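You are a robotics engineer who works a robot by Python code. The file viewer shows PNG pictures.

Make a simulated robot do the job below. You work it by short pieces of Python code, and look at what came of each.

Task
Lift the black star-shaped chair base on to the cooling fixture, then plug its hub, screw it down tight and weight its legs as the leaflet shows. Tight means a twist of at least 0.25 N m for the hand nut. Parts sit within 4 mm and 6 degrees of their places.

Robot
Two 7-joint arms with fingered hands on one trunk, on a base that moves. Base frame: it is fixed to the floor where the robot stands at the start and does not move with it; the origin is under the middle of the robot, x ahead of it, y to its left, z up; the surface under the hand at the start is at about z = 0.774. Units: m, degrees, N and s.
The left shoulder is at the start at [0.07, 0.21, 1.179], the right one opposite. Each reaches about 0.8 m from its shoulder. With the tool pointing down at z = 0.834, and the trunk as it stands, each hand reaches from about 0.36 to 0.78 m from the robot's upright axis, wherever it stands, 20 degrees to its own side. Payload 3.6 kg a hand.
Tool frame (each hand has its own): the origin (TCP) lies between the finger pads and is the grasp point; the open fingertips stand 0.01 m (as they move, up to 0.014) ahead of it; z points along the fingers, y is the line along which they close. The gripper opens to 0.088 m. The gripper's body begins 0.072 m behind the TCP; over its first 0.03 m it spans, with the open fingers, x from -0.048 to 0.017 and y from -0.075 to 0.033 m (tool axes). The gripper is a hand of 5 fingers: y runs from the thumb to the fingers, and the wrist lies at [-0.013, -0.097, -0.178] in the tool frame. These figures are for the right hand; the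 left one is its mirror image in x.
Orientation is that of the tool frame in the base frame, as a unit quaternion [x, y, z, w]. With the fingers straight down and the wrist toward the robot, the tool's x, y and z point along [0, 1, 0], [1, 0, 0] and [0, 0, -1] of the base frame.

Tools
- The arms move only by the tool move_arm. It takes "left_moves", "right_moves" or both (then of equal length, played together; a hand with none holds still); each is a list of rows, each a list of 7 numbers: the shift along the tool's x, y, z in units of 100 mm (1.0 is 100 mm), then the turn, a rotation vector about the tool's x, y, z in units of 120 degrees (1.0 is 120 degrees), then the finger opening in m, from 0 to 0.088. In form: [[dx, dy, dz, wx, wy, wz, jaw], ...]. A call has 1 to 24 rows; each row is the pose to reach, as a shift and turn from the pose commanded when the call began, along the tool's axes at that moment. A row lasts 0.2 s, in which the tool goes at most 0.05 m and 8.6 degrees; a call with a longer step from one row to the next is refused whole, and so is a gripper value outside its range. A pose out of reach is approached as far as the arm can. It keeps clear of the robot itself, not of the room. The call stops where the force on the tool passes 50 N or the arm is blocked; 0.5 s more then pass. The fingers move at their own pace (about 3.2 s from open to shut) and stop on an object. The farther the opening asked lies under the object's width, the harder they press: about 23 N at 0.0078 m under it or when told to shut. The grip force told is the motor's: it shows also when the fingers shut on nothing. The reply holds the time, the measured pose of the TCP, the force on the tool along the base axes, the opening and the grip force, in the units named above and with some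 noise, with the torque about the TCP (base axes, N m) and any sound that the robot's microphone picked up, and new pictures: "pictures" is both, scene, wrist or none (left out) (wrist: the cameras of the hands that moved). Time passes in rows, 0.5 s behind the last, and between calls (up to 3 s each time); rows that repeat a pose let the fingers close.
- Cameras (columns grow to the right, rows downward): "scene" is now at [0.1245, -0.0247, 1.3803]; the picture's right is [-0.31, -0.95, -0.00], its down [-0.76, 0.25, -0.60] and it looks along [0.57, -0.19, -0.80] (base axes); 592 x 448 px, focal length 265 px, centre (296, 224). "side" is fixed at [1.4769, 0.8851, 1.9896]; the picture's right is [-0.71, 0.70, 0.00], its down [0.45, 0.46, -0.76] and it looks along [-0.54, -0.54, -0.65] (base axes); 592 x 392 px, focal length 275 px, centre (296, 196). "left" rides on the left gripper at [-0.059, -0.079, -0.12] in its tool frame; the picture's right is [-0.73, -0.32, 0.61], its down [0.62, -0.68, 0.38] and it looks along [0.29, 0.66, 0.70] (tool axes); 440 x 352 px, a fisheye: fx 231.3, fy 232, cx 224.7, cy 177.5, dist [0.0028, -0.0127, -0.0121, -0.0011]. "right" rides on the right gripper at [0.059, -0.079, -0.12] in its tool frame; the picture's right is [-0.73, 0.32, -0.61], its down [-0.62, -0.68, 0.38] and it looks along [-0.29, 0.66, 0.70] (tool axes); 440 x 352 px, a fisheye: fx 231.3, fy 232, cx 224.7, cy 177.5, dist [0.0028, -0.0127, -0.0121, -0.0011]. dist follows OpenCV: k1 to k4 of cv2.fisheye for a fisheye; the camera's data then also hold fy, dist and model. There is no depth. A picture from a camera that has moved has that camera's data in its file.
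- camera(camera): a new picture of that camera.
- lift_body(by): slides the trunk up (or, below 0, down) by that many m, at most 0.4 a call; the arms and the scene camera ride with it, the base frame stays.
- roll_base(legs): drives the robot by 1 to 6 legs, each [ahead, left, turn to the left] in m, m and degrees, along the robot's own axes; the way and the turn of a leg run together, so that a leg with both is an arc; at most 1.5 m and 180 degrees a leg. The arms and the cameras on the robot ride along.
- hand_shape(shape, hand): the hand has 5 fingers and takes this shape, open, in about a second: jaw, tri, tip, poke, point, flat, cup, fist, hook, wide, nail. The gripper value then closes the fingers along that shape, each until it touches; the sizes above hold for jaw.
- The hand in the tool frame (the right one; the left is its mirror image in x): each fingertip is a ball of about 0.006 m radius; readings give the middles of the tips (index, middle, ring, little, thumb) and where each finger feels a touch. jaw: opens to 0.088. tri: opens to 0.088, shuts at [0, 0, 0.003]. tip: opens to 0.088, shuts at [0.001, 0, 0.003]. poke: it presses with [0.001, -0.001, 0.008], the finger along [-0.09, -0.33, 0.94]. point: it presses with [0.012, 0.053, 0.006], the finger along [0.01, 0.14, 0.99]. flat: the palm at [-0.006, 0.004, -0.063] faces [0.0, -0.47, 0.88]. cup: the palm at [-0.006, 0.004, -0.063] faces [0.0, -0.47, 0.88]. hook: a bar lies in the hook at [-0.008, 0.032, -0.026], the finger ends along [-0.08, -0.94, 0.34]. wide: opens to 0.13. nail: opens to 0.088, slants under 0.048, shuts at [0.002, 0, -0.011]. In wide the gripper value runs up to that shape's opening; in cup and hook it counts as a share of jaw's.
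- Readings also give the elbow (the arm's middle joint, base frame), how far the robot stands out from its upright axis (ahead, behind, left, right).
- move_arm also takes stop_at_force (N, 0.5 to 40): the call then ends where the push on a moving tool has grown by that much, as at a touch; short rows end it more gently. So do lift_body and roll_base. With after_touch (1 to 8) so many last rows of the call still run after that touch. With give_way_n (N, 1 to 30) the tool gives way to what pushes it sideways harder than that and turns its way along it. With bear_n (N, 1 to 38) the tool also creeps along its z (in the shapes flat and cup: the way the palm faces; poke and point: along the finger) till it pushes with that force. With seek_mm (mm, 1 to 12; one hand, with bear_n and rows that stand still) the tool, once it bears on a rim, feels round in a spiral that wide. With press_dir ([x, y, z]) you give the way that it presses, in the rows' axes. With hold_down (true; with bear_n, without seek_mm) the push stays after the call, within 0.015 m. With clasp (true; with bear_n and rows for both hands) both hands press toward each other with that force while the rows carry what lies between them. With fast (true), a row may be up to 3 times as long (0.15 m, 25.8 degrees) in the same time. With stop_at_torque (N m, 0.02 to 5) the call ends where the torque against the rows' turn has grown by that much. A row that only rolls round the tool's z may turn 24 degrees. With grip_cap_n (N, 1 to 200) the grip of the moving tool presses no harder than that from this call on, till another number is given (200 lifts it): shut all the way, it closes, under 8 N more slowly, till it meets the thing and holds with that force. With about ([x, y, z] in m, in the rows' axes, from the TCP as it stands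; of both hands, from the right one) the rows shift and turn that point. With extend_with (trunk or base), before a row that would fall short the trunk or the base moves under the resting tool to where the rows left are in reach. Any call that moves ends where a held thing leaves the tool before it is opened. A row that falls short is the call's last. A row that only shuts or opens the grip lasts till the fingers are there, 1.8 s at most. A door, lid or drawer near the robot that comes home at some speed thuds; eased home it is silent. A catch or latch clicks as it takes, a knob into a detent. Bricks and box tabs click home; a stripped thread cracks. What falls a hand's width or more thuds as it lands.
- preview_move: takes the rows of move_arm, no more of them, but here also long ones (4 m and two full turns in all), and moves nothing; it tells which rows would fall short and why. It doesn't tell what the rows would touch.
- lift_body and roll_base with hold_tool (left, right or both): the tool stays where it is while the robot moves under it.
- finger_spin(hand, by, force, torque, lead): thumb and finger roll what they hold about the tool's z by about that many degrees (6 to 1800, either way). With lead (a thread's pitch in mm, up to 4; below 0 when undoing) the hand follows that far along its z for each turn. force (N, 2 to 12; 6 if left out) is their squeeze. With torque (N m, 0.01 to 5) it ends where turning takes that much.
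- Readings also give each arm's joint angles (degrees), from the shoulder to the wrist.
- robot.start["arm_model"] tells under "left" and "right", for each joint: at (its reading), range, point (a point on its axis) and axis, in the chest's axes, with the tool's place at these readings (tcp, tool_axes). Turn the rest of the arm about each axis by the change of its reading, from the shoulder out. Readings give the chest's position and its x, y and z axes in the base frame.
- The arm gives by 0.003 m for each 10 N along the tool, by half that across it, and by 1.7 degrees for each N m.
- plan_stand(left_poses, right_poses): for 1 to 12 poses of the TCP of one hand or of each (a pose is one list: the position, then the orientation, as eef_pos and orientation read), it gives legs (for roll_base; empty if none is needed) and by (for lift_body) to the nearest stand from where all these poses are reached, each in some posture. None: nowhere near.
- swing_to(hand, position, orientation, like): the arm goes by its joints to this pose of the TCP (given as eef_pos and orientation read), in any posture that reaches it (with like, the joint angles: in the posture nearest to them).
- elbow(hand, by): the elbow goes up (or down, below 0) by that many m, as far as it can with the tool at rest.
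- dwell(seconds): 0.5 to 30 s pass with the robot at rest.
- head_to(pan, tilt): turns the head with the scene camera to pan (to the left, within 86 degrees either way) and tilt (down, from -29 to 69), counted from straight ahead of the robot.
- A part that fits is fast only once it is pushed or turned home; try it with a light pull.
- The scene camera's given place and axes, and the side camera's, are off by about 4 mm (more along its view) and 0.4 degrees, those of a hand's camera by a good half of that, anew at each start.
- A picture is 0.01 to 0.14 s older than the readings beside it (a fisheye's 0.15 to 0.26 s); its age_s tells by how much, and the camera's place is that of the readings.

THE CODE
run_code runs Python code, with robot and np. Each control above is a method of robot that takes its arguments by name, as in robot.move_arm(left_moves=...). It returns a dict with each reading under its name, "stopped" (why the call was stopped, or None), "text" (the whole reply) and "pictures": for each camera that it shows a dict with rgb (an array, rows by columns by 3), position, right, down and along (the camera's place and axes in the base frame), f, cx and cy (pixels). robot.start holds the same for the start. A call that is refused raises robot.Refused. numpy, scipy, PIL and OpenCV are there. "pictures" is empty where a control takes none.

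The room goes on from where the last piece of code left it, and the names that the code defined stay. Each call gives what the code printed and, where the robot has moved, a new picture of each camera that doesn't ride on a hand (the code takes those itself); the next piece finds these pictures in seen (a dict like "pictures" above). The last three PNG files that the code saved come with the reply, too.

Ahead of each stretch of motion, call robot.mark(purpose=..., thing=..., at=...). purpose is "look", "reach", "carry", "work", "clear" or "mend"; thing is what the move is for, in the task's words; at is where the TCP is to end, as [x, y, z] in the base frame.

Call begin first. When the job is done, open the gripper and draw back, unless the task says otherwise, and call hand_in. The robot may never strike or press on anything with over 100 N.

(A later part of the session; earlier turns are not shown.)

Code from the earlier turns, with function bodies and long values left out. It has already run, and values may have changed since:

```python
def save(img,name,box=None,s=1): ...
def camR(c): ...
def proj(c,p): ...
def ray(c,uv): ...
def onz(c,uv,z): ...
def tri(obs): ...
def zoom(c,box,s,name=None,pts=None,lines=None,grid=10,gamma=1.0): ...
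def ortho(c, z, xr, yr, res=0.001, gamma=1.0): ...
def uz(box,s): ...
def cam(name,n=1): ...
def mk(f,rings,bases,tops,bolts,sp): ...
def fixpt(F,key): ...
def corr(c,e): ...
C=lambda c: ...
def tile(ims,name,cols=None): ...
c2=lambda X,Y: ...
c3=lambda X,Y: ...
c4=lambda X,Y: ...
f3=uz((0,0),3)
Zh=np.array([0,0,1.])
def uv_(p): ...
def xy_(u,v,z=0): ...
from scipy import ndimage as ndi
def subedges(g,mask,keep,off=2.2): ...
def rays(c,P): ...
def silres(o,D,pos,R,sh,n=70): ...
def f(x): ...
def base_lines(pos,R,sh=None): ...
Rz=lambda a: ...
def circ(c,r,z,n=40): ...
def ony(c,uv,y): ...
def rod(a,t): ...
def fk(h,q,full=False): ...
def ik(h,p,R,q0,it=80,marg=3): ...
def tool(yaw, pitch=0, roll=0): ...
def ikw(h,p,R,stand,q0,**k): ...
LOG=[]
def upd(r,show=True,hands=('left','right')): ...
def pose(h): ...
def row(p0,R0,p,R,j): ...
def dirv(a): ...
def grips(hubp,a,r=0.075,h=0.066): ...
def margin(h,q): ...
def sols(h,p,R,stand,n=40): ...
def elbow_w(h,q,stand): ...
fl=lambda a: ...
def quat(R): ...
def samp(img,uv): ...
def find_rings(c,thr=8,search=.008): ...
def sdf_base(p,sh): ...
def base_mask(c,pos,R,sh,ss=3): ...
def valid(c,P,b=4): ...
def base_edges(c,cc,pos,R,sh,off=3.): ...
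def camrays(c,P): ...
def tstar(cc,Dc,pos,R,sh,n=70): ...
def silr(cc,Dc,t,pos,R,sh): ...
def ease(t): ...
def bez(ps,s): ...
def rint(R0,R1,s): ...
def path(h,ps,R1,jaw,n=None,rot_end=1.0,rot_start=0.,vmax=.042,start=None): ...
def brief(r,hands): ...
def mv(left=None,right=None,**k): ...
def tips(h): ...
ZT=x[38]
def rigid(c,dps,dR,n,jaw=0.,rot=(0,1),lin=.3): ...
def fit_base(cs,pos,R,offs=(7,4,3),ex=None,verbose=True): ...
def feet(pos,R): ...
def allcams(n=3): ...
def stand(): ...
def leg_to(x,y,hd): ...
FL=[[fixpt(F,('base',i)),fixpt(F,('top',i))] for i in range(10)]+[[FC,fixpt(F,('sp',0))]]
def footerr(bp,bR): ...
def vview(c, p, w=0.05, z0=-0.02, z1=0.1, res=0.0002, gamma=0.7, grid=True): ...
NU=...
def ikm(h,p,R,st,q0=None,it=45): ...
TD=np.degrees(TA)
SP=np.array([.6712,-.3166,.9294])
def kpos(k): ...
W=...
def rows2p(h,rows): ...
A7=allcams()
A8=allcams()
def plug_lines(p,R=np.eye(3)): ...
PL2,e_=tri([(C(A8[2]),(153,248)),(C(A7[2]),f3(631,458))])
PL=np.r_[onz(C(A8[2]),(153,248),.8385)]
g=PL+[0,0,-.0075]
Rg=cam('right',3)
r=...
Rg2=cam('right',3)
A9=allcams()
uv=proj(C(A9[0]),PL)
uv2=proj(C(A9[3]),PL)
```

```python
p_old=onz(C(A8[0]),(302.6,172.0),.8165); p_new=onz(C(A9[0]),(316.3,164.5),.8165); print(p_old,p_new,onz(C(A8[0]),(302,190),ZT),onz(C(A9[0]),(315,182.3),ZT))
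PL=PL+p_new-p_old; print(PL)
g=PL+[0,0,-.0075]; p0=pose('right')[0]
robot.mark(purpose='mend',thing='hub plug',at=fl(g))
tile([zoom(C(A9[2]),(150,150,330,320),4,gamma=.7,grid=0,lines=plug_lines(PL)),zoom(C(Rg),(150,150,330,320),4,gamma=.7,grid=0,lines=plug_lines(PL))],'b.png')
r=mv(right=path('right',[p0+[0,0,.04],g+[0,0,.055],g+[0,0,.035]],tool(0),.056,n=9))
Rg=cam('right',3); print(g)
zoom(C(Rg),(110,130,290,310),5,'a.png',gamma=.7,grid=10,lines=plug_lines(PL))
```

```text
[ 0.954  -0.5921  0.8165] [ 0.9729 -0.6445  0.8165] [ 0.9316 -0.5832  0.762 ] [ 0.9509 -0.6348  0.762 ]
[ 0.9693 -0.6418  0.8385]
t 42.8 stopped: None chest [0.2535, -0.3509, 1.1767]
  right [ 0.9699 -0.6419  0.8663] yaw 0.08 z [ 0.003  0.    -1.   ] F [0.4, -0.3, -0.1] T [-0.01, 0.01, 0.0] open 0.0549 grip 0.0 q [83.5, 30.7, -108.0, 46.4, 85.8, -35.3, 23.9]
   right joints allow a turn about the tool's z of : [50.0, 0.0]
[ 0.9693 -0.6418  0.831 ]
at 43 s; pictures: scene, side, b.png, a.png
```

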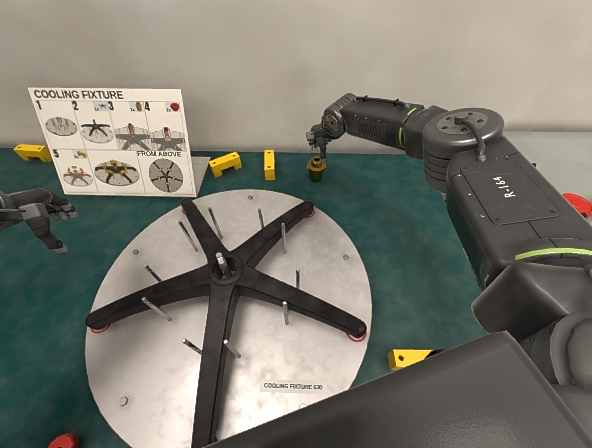

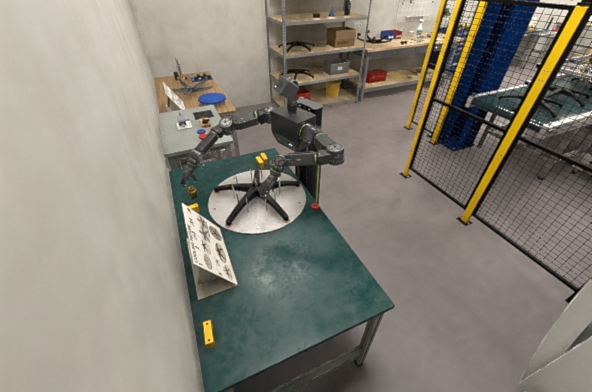

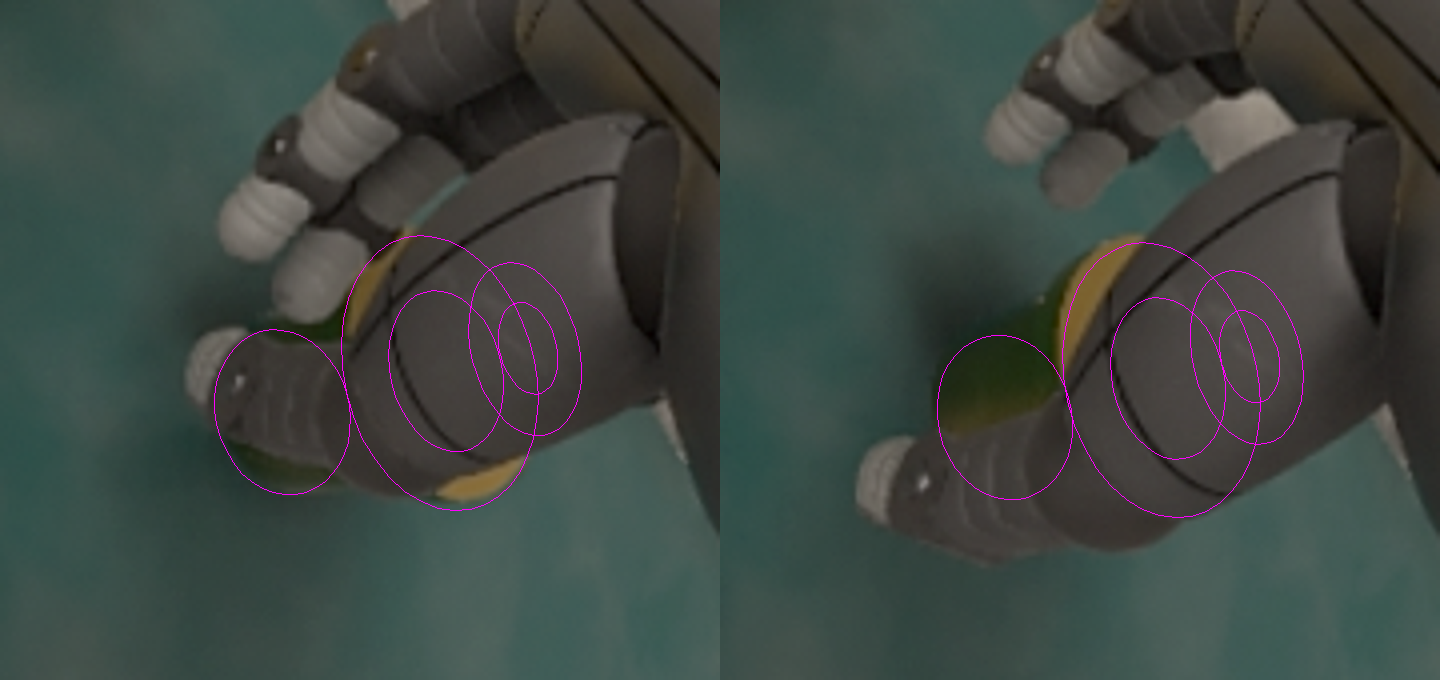

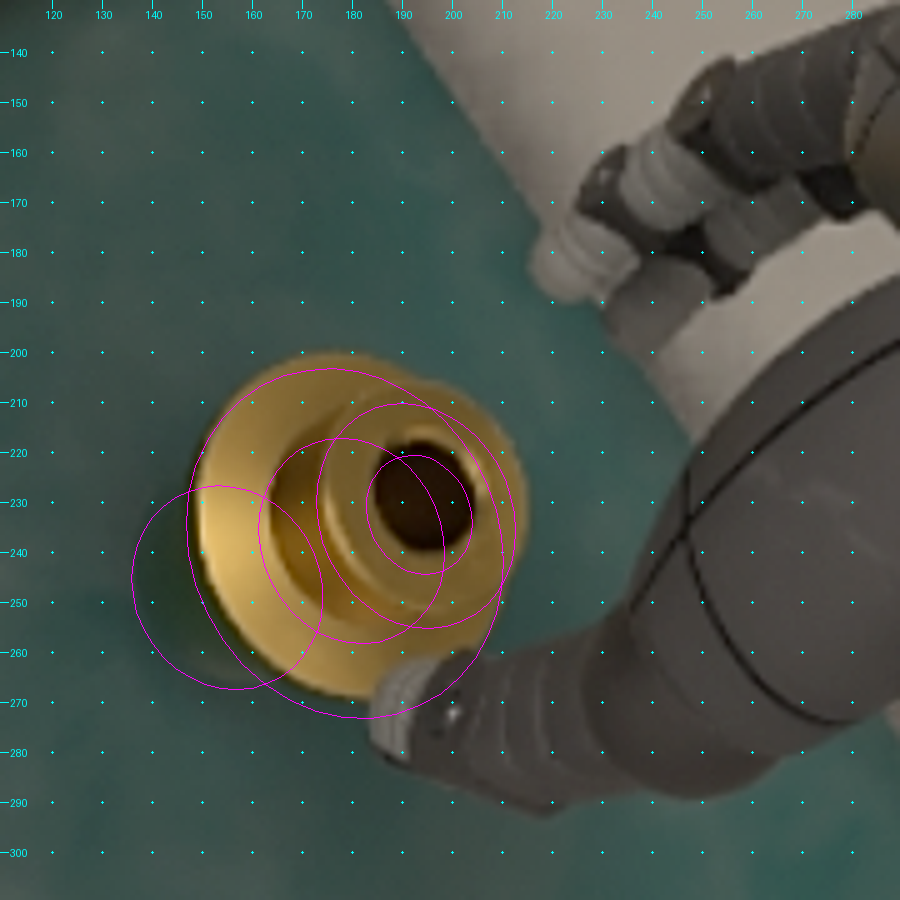

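```python
PL=onz(C(Rg),(194.6,228.4),.8388); print(PL)
g=PL+[0,0,-.0075]
robot.mark(purpose='reach',thing='hub plug',at=fl(g))
r=mv(right=path('right',[g+[0,0,.025],g],tool(0),.05,n=4)); print(g)
def dark_blob(c,uv,rad,thr=35):
    im=c['rgb'].astype(float); m=(im[...,0]<thr+25)&(im[...,1]<thr)&(im[...,2]<18)&(im[...,0]>im[...,1])
    yy,xx=np.mgrid[:im.shape[0],:im.shape[1]]; m&=np.hypot(xx-uv[0],yy-uv[1])<rad
    return np.array([xx[m].mean(),yy[m].mean()]) if m.sum()>30 else None
Rg=cam('right',3); b_=dark_blob(Rg,proj(C(Rg),PL),25); print(b_,None if b_ is None else onz(C(Rg),b_,.8388))
if b_ is not None and np.linalg.norm(onz(C(Rg),b_,.8388)-PL)<.003:
    r=mv(right=[row(*pose('right'),g,tool(0),0.)]*4); print(r['right_fingertips'])
Rg2=cam('right',3)
tile([zoom(C(c),(130,130,290,310),4.5,gamma=.7,grid=0,lines=plug_lines(PL)) for c in(Rg,Rg2)],'a.png')
```

```text
[ 0.9723 -0.641   0.8388]
t 43.9 stopped: None chest [0.2535, -0.3508, 1.1767]
  right [ 0.97   -0.6426  0.8316] yaw 0.08 z [ 0.003 -0.003 -1.   ] F [0.3, 0.5, 0.6] T [-0.03, 0.02, 0.03] open 0.0495 grip 0.1 q [78.5, 27.6, -105.8, 39.6, 87.3, -32.7, 19.6]
   right joints allow a turn about the tool's z of : [50.0, 0.0]
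[ 0.9723 -0.641   0.8313]
[218.4743 220.9055] [ 0.9671 -0.6409  0.8388]
at 44 s; pictures: scene, side, a.png
```

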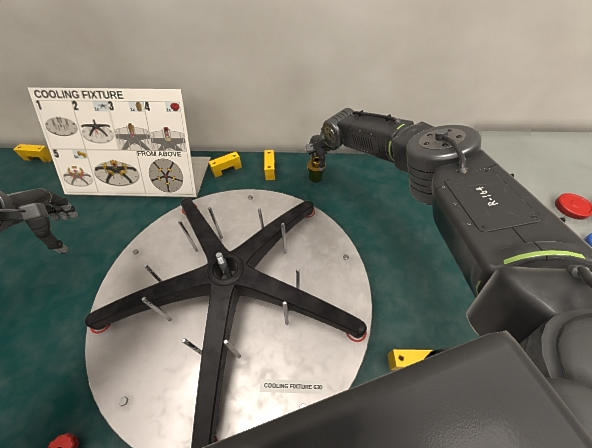

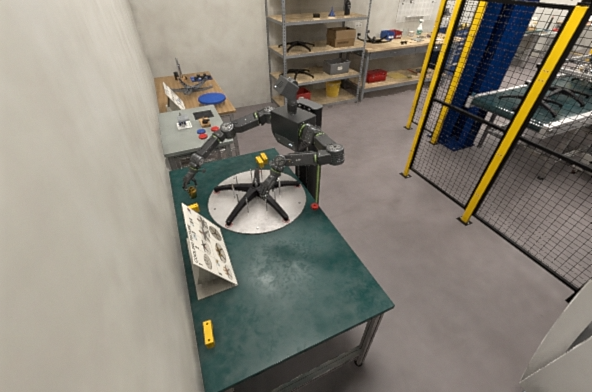

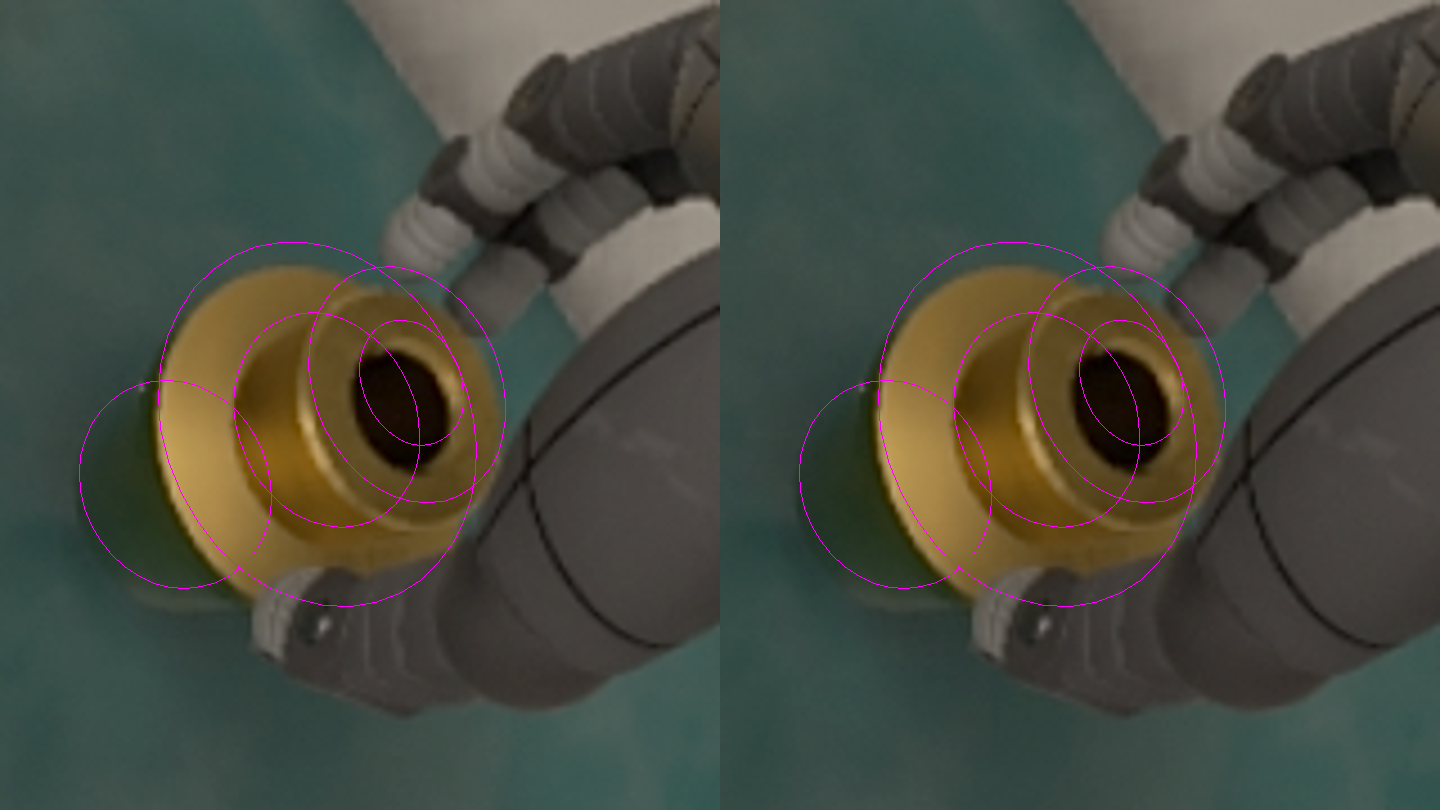

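```python
Rg3=cam('right',3); print(Rg['position'],Rg3['position'],Rg['along'],Rg3['along'],Rg3['age_s'])
b_=dark_blob(Rg3,proj(C(Rg3),PL),25); print(b_,onz(C(Rg3),b_,.8388),onz(C(Rg3),b_,.837))
Sg=cam('scene',3); uv=proj(C(Sg),PL)
tile([zoom(C(Rg3),(130,130,290,310),4.5,gamma=.7,grid=0,lines=plug_lines(PL)),zoom(C(Sg),(uv[0]-20,uv[1]-20,uv[0]+20,uv[1]+25),18,gamma=.7,grid=0,lines=plug_lines(PL),pts=tips('right'))],'a.png')
```

```text
[ 0.8903 -0.5846  0.9515] [ 0.8903 -0.5846  0.9515] [ 0.6587 -0.289  -0.6947] [ 0.6587 -0.289  -0.6947] 0.236
[218.4867 220.8282] [ 0.9671 -0.6409  0.8388] [ 0.9683 -0.6418  0.837 ]
at 44 s; pictures: a.png
```

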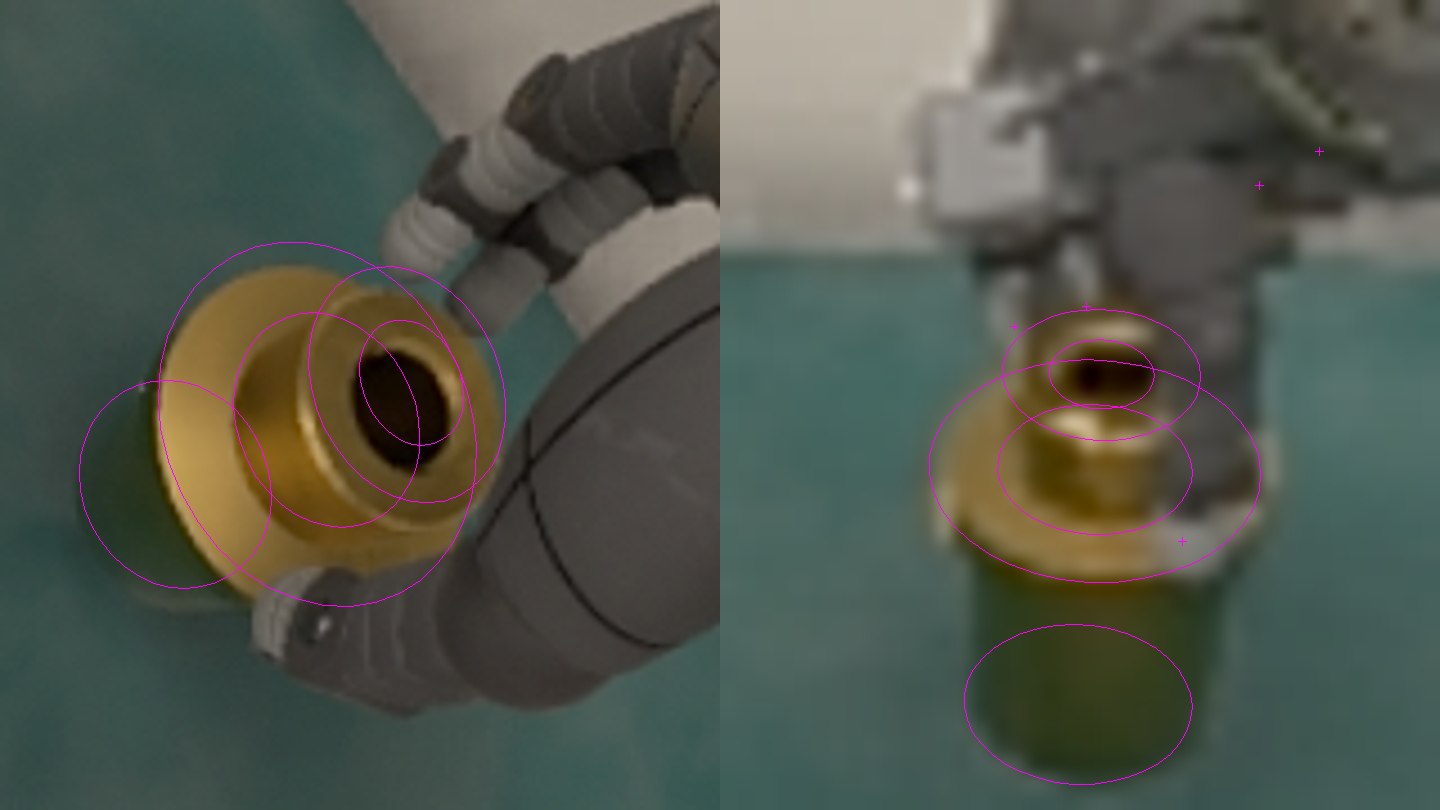

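```python
PL=np.array([.9684,-.6416,.8382]); g=PL+[0,0,-.0072]
r=mv(right=[row(*pose('right'),g,tool(0),0.)]*4); print(r['right_fingertips'])
Rg2=cam('right',3)
zoom(C(Rg2),(130,130,290,310),4.5,'a.png',gamma=.7,grid=0,lines=plug_lines(PL))
```

```text
t 45.2 stopped: None chest [0.2534, -0.3508, 1.1767]
  right [ 0.9683 -0.6406  0.831 ] yaw -0.57 z [-0.007  0.001 -1.   ] F [-1.0, -0.9, 0.5] T [0.01, 0.0, 0.02] open 0.0318 grip 11.7 q [78.5, 27.3, -105.8, 39.4, 87.3, -33.2, 20.3]
   left_mean force : [0.24, 0.1, 0.15]
   right_mean force : [0.74, -0.26, 0.3]
   right_touch : [None, [-0.0052, 0.0212, 0.0041], None, None, [-0.0002, -0.0149, 0.0032]]
   right joints allow a turn about the tool's z of : [50.0, 0.0]
[[0.0073, 0.0262, 0.0032], [-0.0073, 0.0261, 0.0043], [-0.0209, -0.0056, -0.0469], [-0.0307, -0.0066, -0.052], [0.0, -0.018, 0.0025]]
at 45 s; pictures: scene, side, a.png
```

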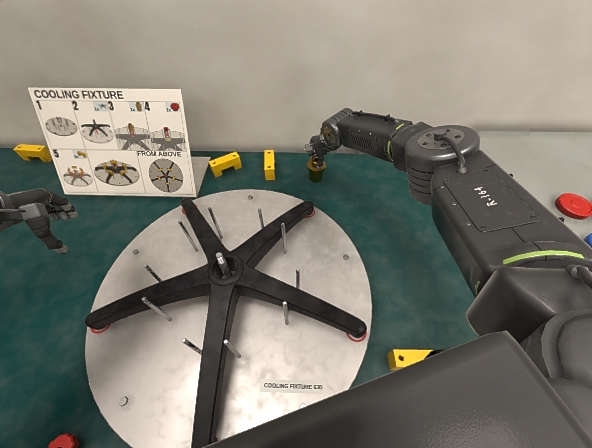

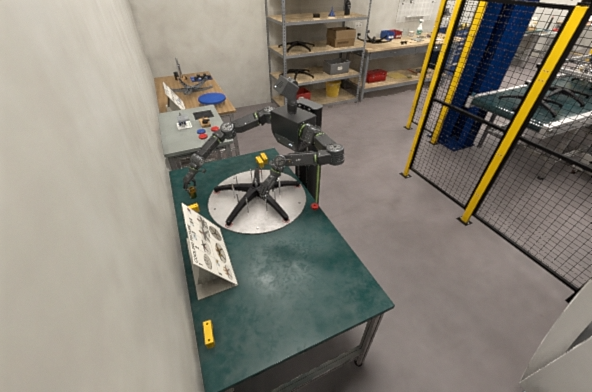

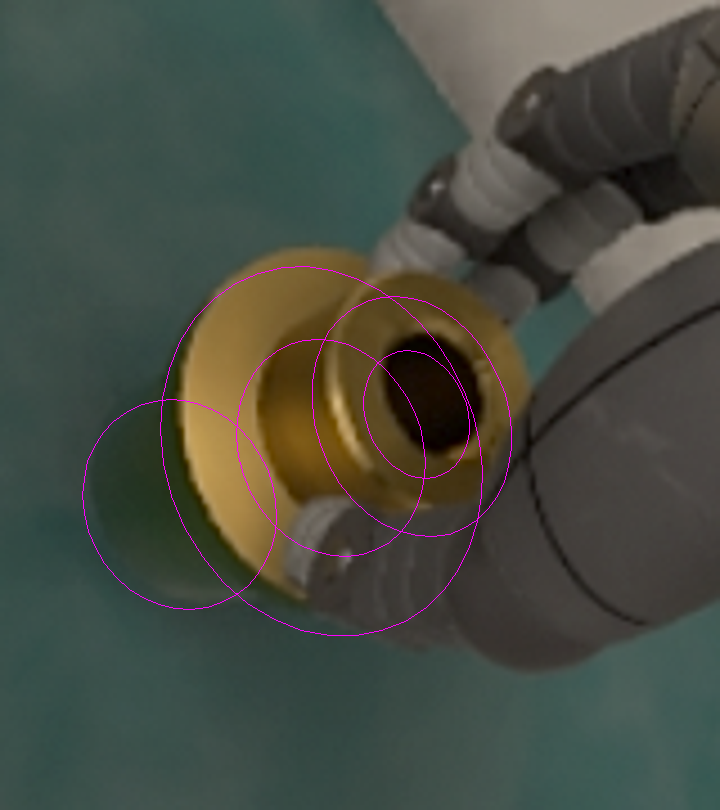

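```python
Rg4=cam('right',3); Sg4=cam('scene',3); uv=proj(C(Sg4),PL)
tile([zoom(C(Rg4),(130,130,290,310),4.5,gamma=.7,grid=0,lines=plug_lines(PL)),zoom(C(Sg4),(uv[0]-20,uv[1]-20,uv[0]+20,uv[1]+25),18,gamma=.7,grid=0,lines=plug_lines(PL),pts=tips('right'))],'a.png')
```

```text
at 45 s; pictures: a.png
```

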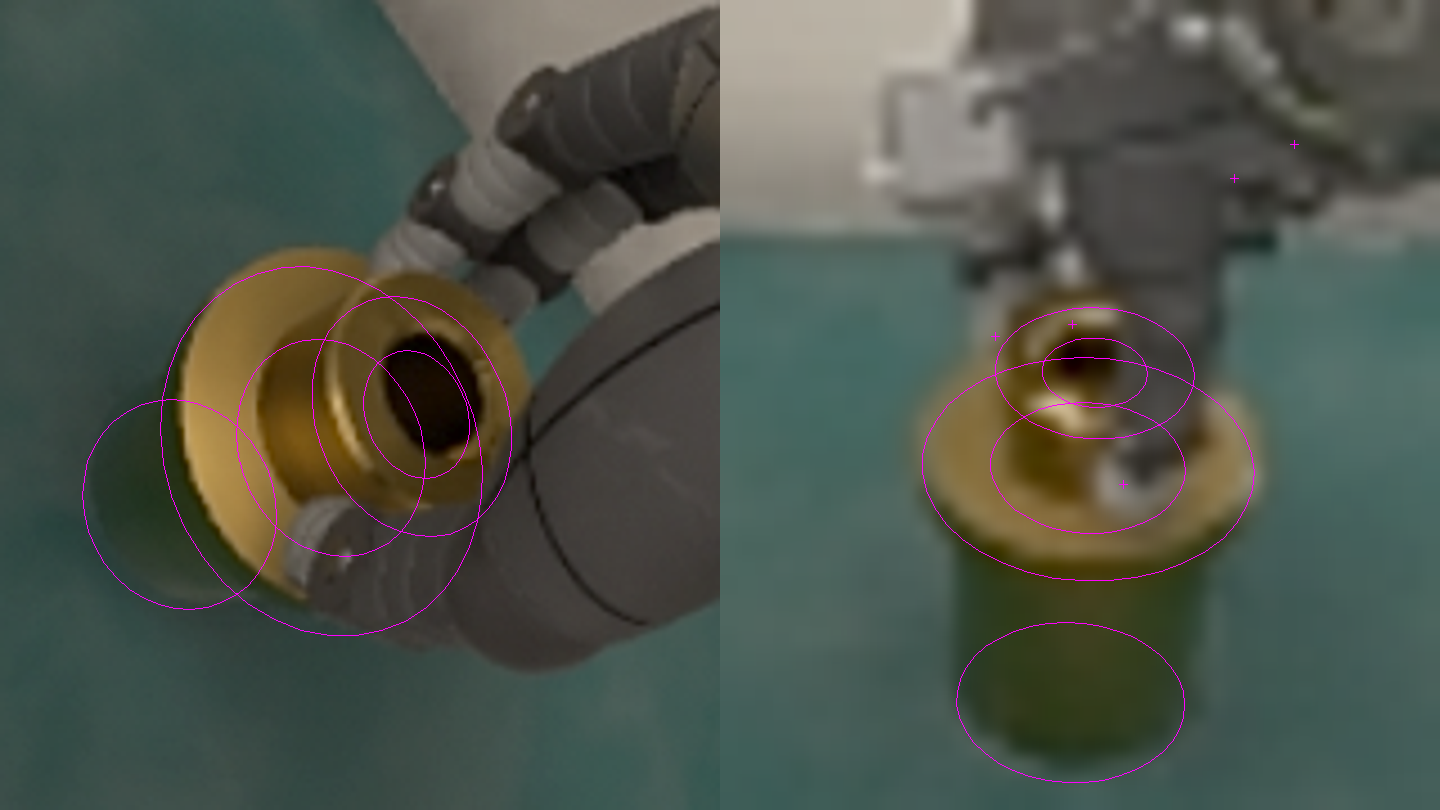

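```python
for st in [(.04,-.25,-12,1.178),(0.02,-.29,-10,1.178),(0.03,-.26,-5,1.178),(0.02,-.22,-10,1.178),(0.0,-.22,-5,1.178)]:
    print(st)
    print('  spR',[(yw,int(ikm('right',np.r_[SP[:2],1.03],tool(yw),st)[1]),int(ikm('right',np.r_[SP[:2],.895],tool(yw),st)[1])) for yw in(0,10,20)])
    print('  nut',[(yw,int(ikm('left',np.r_[NU[:2],.785],tool(yw),st)[1]),int(ikm('left',np.r_[NU[:2],.88],tool(yw),st)[1])) for yw in(-60,-30,0,30,60)])
    print('  spL',[(yw,int(ikm('left',np.r_[SP[:2],.94],tool(yw),st)[1])) for yw in range(-140,61,20)])
    print('  W',[int(ikm('right',p,tool(yw),st)[1]) for p,yw in[(W[2]+.79*Zh,TD),(W[2]+.87*Zh,TD),(W[1]+.79*Zh,TD),(W[1]+.87*Zh,TD),(np.array([.43,-.5,.96]),TD),(kpos(0)+.95*Zh,TD),(kpos(1)+.95*Zh,TD+72)]])
```

```text
(0.04, -0.25, -12, 1.178)
  spR [(0, 25, 25), (10, 28, 28), (20, 30, 29)]
  nut [(-60, 33, 23), (-30, 23, 12), (0, 17, 5), (30, 6, 0), (60, -3, -9)]
  spL [(-140, -486), (-120, -131), (-100, 14), (-80, 30), (-60, 37), (-40, 35), (-20, 28), (0, 21), (20, 13), (40, 6), (60, -2)]
  W [17, 7, 23, 14, 7, 15, 36]
(0.02, -0.29, -10, 1.178)
  spR [(0, 19, 19), (10, 22, 21), (20, 24, 22)]
  nut [(-60, 43, 32), (-30, 32, 21), (0, 24, 13), (30, 13, 6), (60, 0, -7)]
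  spL [(-140, -810), (-120, -263), (-100, 5), (-80, 25), (-60, 36), (-40, 36), (-20, 30), (0, 22), (20, 15), (40, 7), (60, -1)]
  W [14, 4, 21, 12, 10, 12, 37]
(0.03, -0.26, -5, 1.178)
  spR [(0, 24, 27), (10, 28, 32), (20, 30, 35)]
  nut [(-60, 40, 29), (-30, 29, 18), (0, 22, 11), (30, 8, 2), (60, 0, -3)]
  spL [(-140, -957), (-120, -384), (-100, -74), (-80, 20), (-60, 35), (-40, 36), (-20, 30), (0, 22), (20, 14), (40, 5), (60, -59)]
  W [14, 4, 20, 10, 3, 15, 37]
(0.02, -0.22, -10, 1.178)
  spR [(0, 26, 30), (10, 29, 32), (20, 31, 33)]
  nut [(-60, 35, 25), (-30, 25, 14), (0, 19, 8), (30, 4, 0), (60, -1, -3)]
  spL [(-140, -981), (-120, -393), (-100, -89), (-80, 18), (-60, 35), (-40, 36), (-20, 29), (0, 21), (20, 13), (40, 3), (60, -100)]
  W [22, 12, 29, 19, 10, 16, 35]
(0.0, -0.22, -5, 1.178)
  spR [(0, 25, 30), (10, 29, 34), (20, 31, 36)]
  nut [(-60, 42, 32), (-30, 32, 21), (0, 26, 15), (30, 7, 3), (60, 1, 0)]
  spL [(-140, -801), (-120, -750), (-100, -347), (-80, -202), (-60, 10), (-40, 25), (-20, 25), (0, 19), (20, 9), (40, -196), (60, -315)]
  W [23, 13, 29, 20, 9, 16, 34]
at 45 s; pictures: none, as the robot has not moved
```

```python
SD=np.array([.02,-.22,-10.])
def here(p,R,sn):
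    # pose that, after driving to stand sn, becomes (p,R)
    s0=stand(); Q=Rz(s0[2]-sn[2]); return Q@(np.array(p)-[sn[0],sn[1],0])+[s0[0],s0[1],0],Q@R
robot.mark(purpose='carry',thing='hub plug',at=fl(np.r_[SP[:2],.897]))
pR,RR=here(np.r_[SP[:2],1.025],tool(10),SD); pLf,RL=here(np.r_[NU[:2]+[.02,0],.97],tool(-50),SD); print(pR,uv_(pR),pLf,uv_(pLf))
p0=pose('right')[0]
rr_=path('right',[p0+[0,0,.12],p0+[-.02,.03,.2],pR],RR,0.,n=17,rot_start=.2,vmax=.04)
rl=path('left',[pLf],RL,.064,n=17)
print(rows2p('right',rr_))
print(robot.preview_move(left_moves=rl,right_moves=rr_)['text'].split('\n')[0])
```

```text
[ 0.9084 -0.3406  1.025 ] [ 0.9702 -0.0053] [ 0.6699 -0.0384  0.97  ] [0.6418 0.1957]
[[ 0.9683 -0.6405  0.841 ]
 [ 0.968  -0.6401  0.8559]
 [ 0.9673 -0.6386  0.8755]
 [ 0.9658 -0.635   0.8992]
 [ 0.9631 -0.6274  0.9256]
 [ 0.9588 -0.6131  0.9524]
 [ 0.9531 -0.5909  0.976 ]
 [ 0.9466 -0.5625  0.994 ]
 [ 0.9401 -0.5307  1.0066]
 [ 0.934  -0.4979  1.0148]
 [ 0.9283 -0.4658  1.02  ]
 [ 0.9232 -0.4357  1.023 ]
 [ 0.9188 -0.4084  1.0245]
 [ 0.9151 -0.3847  1.0252]
 [ 0.9121 -0.3653  1.0253]
 [ 0.9099 -0.3505  1.0252]
 [ 0.9084 -0.3406  1.025 ]]
every row is in reach
at 45 s; pictures: scene, side
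```

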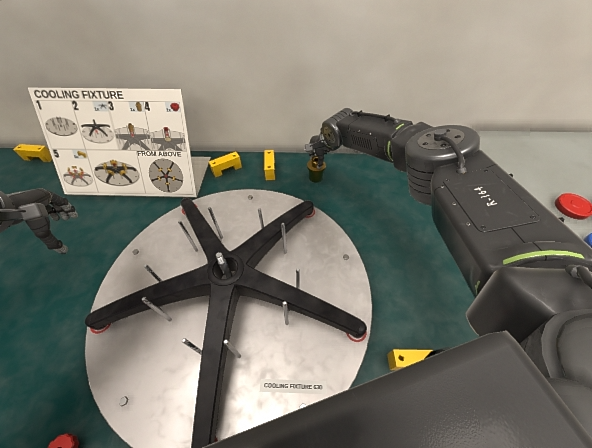

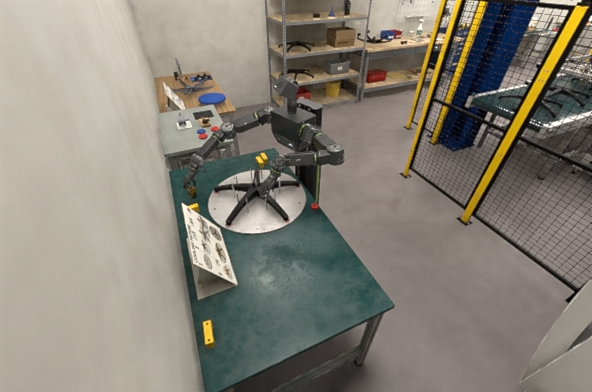

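```python
r=mv(right=path('right',[p0+[0,0,.025]],None,0.,n=4)); print(r['right_fingertips'])
Rh=cam('right',3); Sh=cam('scene',3); pp=pose('right')[0]+[.003,0,.007]; uv=proj(C(Sh),pp)
tile([zoom(C(Rh),(130,130,290,310),4.5,gamma=.7,grid=0,lines=plug_lines(pp)),zoom(C(Sh),(uv[0]-20,uv[1]-20,uv[0]+20,uv[1]+25),18,gamma=.7,grid=0,lines=plug_lines(pp),pts=tips('right'))],'a.png')
```

```text
t 46.8 stopped: None chest [0.2545, -0.3508, 1.1776]
  right [ 0.9688 -0.6402  0.8552] yaw -0.57 z [-0.01   0.001 -1.   ] F [-0.4, -0.6, -8.5] T [-0.01, 0.01, -0.02] open 0.0266 grip 22.8 q [83.1, 29.4, -110.0, 44.6, 88.1, -34.4, 23.7]
   right_touch : [[0.0059, 0.0204, 0.0027], [-0.0067, 0.0212, 0.0027], None, None, [-0.0004, -0.0131, 0.0024]]
   right joints allow a turn about the tool's z of : [50.0, 0.0]
[[0.008, 0.0229, 0.0031], [-0.0085, 0.0247, 0.0045], [-0.0209, -0.0054, -0.0536], [-0.0303, -0.0059, -0.0578], [-0.0001, -0.0163, 0.0014]]
at 47 s; pictures: scene, side, a.png
```

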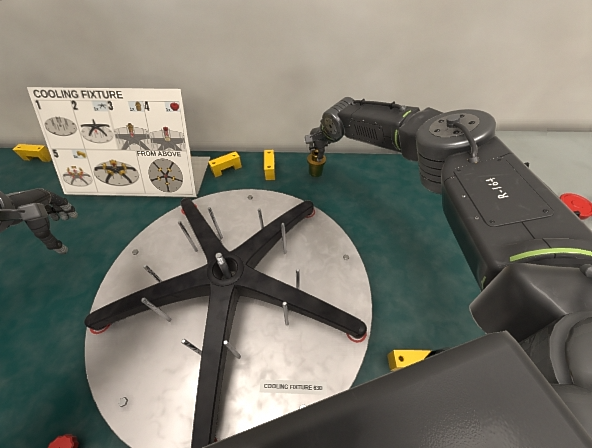

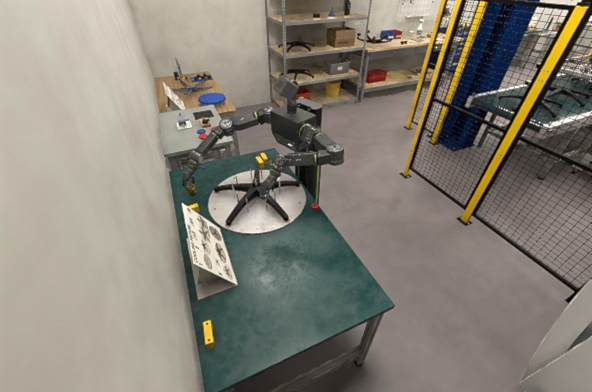

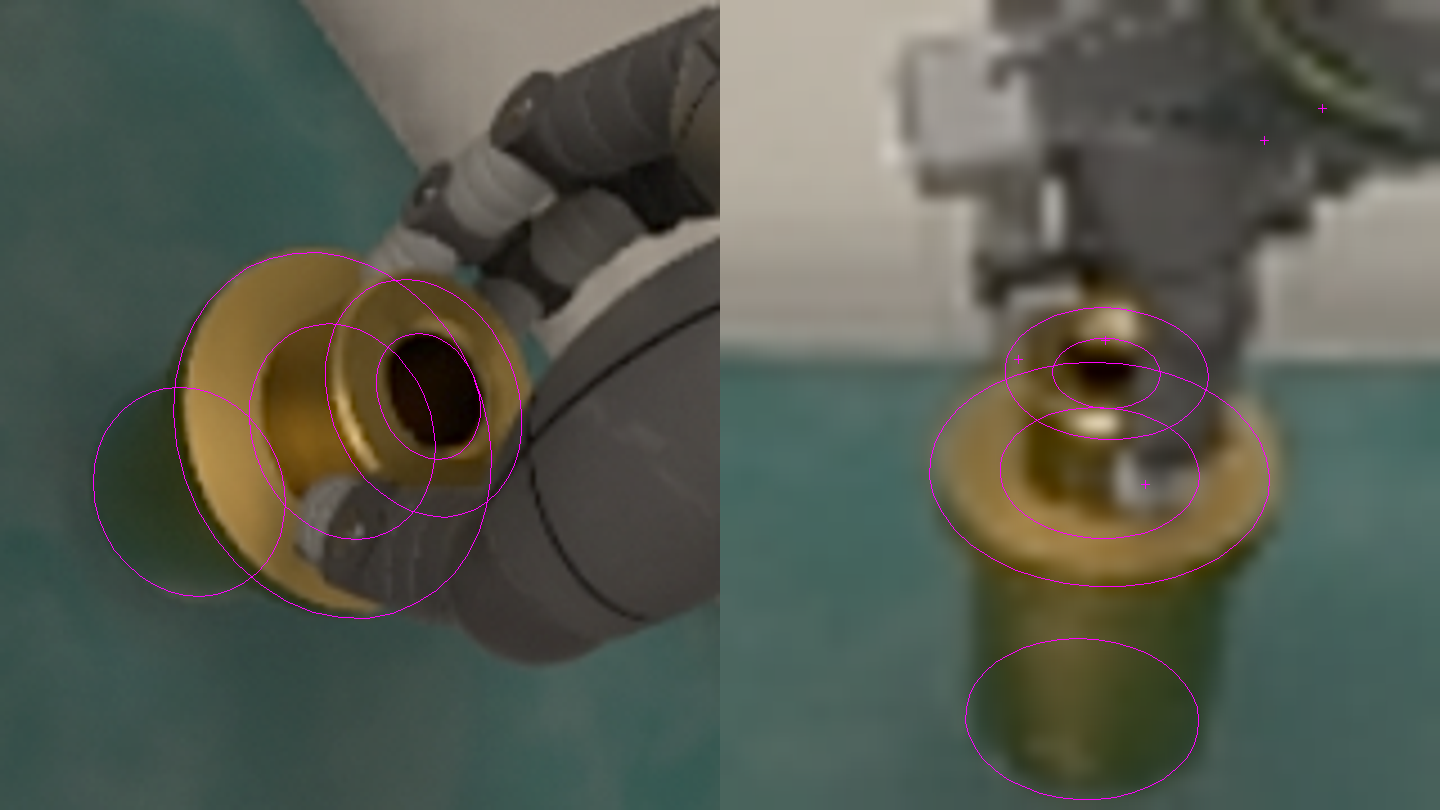

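```python
p0=pose('right')[0]
rr_=path('right',[p0+[0,0,.09],p0+[-.02,.03,.175],pR],RR,0.,n=16,rot_start=.1,vmax=.04)
rl=path('left',[pLf],RL,.064,n=16)
r=mv(rl,rr_)
B0=allcams()
if r['stopped'] is None and r['right_contact_force'][2]<-6:
    r=upd(robot.roll_base(legs=[leg_to(*SD)]),False); brief(r,['left','right']); print(stand())
B1=allcams(); pp=pose('right')[0]+pose('right')[1]@[-.0005,.004,-.007]
uv=proj(C(B1[0]),pp)
tile([zoom(C(B1[2]),(110,130,290,330),4,gamma=.7,grid=0,lines=plug_lines(pp)+FL),zoom(C(B1[0]),(uv[0]-30,uv[1]-20,uv[0]+50,uv[1]+70),9,gamma=.7,grid=0,lines=plug_lines(pp)+FL)],'a.png')
zoom(C(B1[1]),(0,0,440,352),3,'l.png',gamma=.7,grid=0,lines=FL+plug_lines(pp))
```

```text
t 51.5 stopped: None chest [0.2551, -0.3498, 1.1758]
  left [ 0.6691 -0.0376  0.9698] yaw -40.61 z [ 0.  0. -1.] F [-0.4, -0.6, -0.1] T [-0.01, -0.01, -0.02] open 0.0637 grip 0.1 q [111.5, 92.6, -116.3, 124.7, 92.5, -49.8, -10.3]
  right [ 0.9041 -0.341   1.0259] yaw 19.79 z [ 0.007 -0.    -1.   ] F [-0.6, -0.6, -7.9] T [0.02, 0.05, -0.01] open 0.0259 grip 22.9 q [103.9, 12.7, -108.0, 69.8, 82.5, -51.4, 44.1]
   right_touch : [[0.0054, 0.0194, 0.0033], [-0.0068, 0.0207, 0.003], None, None, [-0.0008, -0.0132, 0.0019]]
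   left joints allow a turn about the tool's z of : [90.0, -80.0]
   right joints allow a turn about the tool's z of : [70.0, -60.0]
t 54.1 stopped: None chest [0.0239, -0.2176, 1.1775]
  left [0.4846 0.0215 0.9709] yaw -50.38 z [ 0.001 -0.002 -1.   ] F [-0.3, -0.7, -0.2] T [0.02, 0.01, 0.02] open 0.0637 grip 0.1 q [111.4, 92.5, -116.3, 124.5, 92.6, -49.7, -10.4]
  right [ 0.6657 -0.3193  1.0248] yaw 10.23 z [ 0.004 -0.001 -1.   ] F [-0.8, 0.9, -8.5] T [-0.02, 0.02, 0.02] open 0.0259 grip 23.2 q [103.9, 12.7, -108.0, 69.7, 82.5, -51.4, 44.1]
   right_touch : [[0.0063, 0.0209, 0.003], [-0.0062, 0.0211, 0.0026], None, None, [-0.0003, -0.0122, 0.0017]]
[ 0.0177 -0.2191 -9.9   ]
at 54 s; pictures: scene, side, a.png, l.png
```

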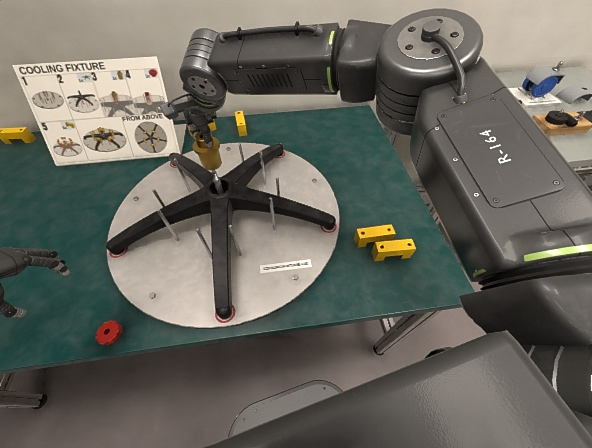

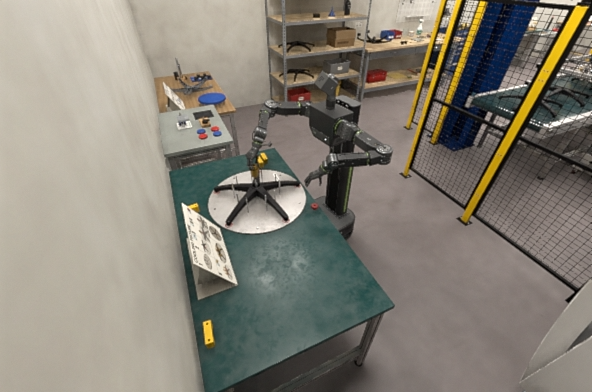

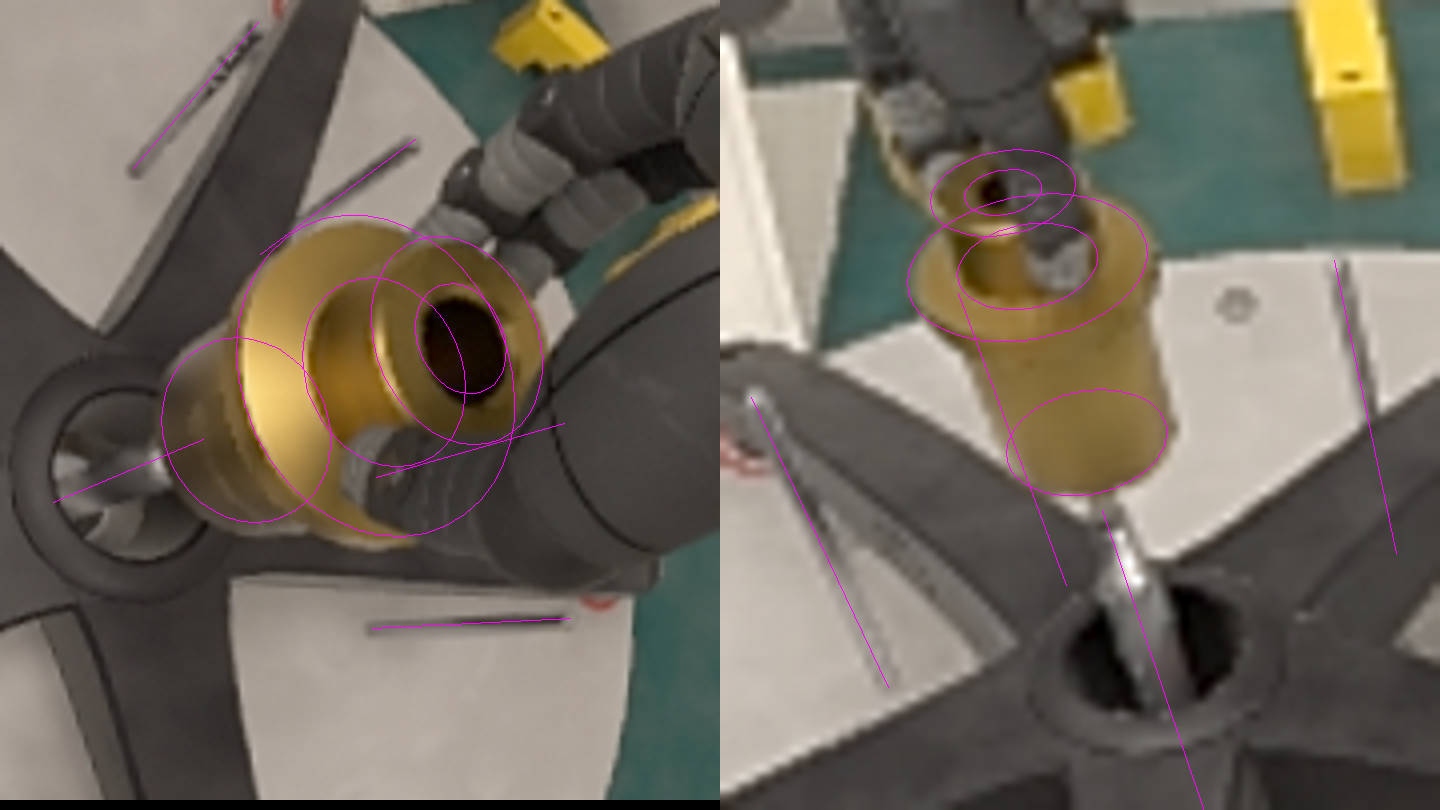

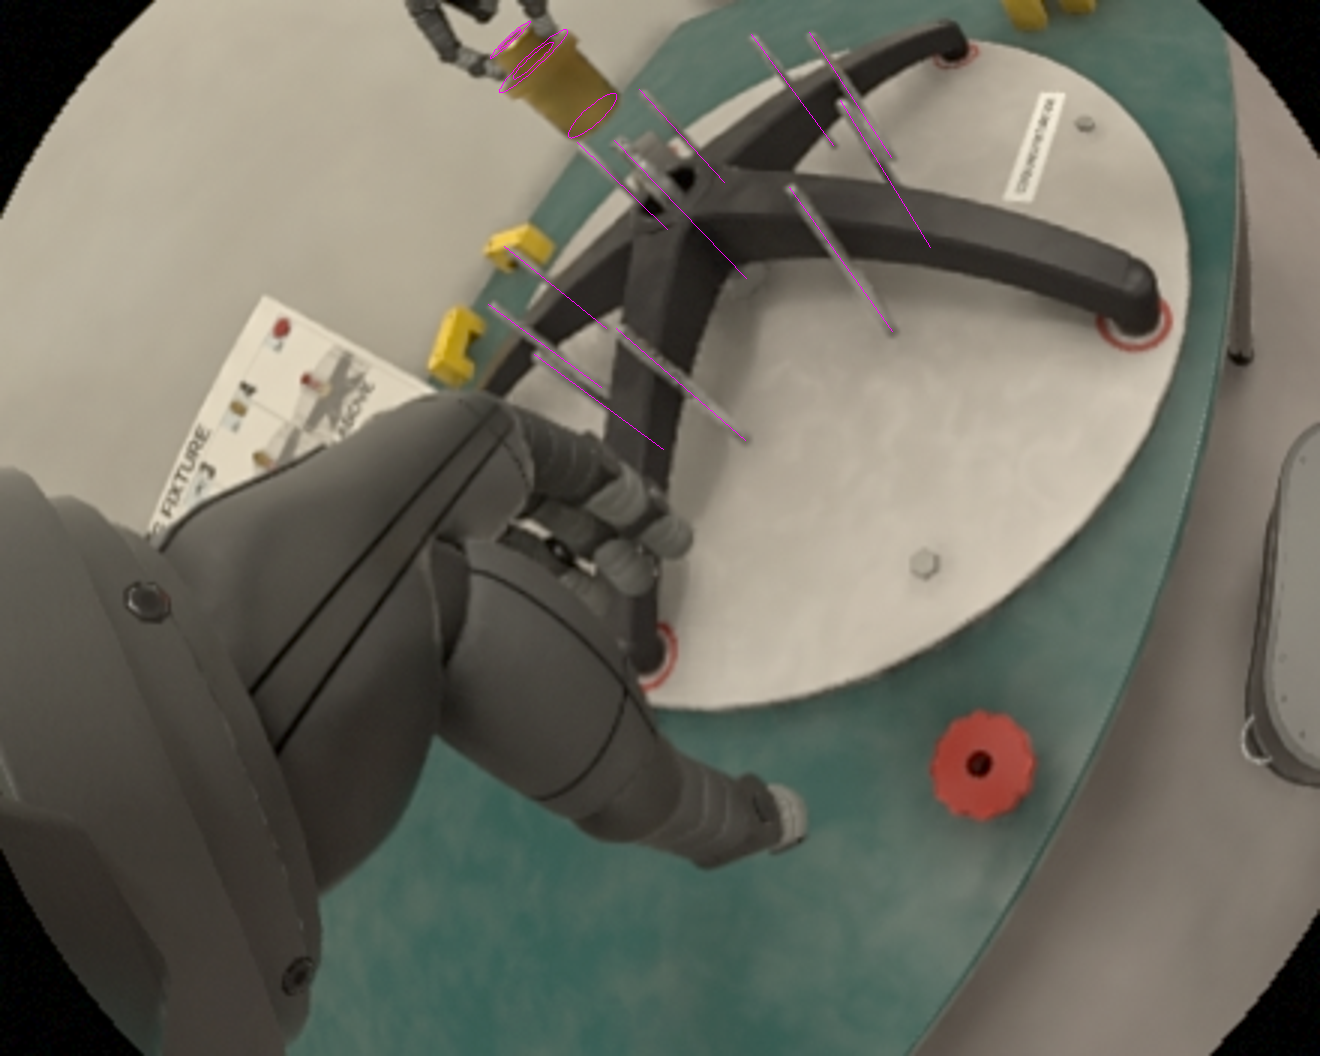

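```python
B1=allcams()
def vdir(c,p):
    n=np.array(p,float)-C(c)['position']; n[2]=0; n/=np.linalg.norm(n); return np.cross(n,Zh)
tile([vview(c,SP,w=.036,z0=-.06,z1=.12,res=.0002) for c in B1],'a.png')
print([vdir(c,SP) for c in B1])
def vprof(c,p,z,w,feat):
    cc=C(c); t=vdir(c,p); a=np.arange(-w,w,.0001); im=c['rgb'].astype(float); g=feat(im)
    return a,np.mean([samp(g,proj(cc,np.array(p)+a[:,None]*t+(z+dz)*Zh)) for dz in(-.002,0,.002)],0)
yel=lambda im:(im[...,0]-im[...,2])/(im[...,0]+im[...,2]+10)
def centre(a,v):
    n=len(a); m=v[n//2-40:n//2+40].mean(); gl=np.abs(np.gradient(ndi.gaussian_filter1d(v,8)))
    i=gl[:n//2-120].argmax(); j=n//2+120+gl[n//2+120:].argmax(); return ((a[i]+a[j])/2*1000).round(1),((a[j]-a[i])*1000).round(1)
for c in B1[:3]:
    print(c['name'],[(z,)+tuple(float(x) for x in centre(*vprof(c,SP,z,.035,yel))) for z in(.03,.035,.04,.045,.05,.055,.06,.075)])
```

```text
[array([-0.0926, -0.9957,  0.    ]), array([-0.786 , -0.6182,  0.    ]), array([-0.4033, -0.9151,  0.    ]), array([-0.8292,  0.5589,  0.    ])]
scene [(0.03, 4.6, 42.8), (0.035, 4.3, 42.9), (0.04, 4.4, 43.7), (0.045, 4.3, 44.7), (0.05, 4.1, 44.5), (0.055, 4.2, 44.8), (0.06, 3.6, 45.1), (0.075, -4.3, 41.4)]
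left [(0.03, 3.3, 43.0), (0.035, 3.4, 43.4), (0.04, 3.5, 43.6), (0.045, 3.4, 43.8), (0.05, 3.6, 43.9), (0.055, 3.5, 44.5), (0.06, 3.7, 44.5), (0.075, 3.8, 54.4)]
right [(0.03, 4.4, 44.8), (0.035, 7.4, 51.3), (0.04, 5.4, 50.3), (0.045, 5.0, 53.3), (0.05, 4.9, 55.8), (0.055, 4.8, 57.6), (0.06, -6.0, 36.9), (0.075, -6.5, 37.4)]
at 54 s; pictures: a.png
```

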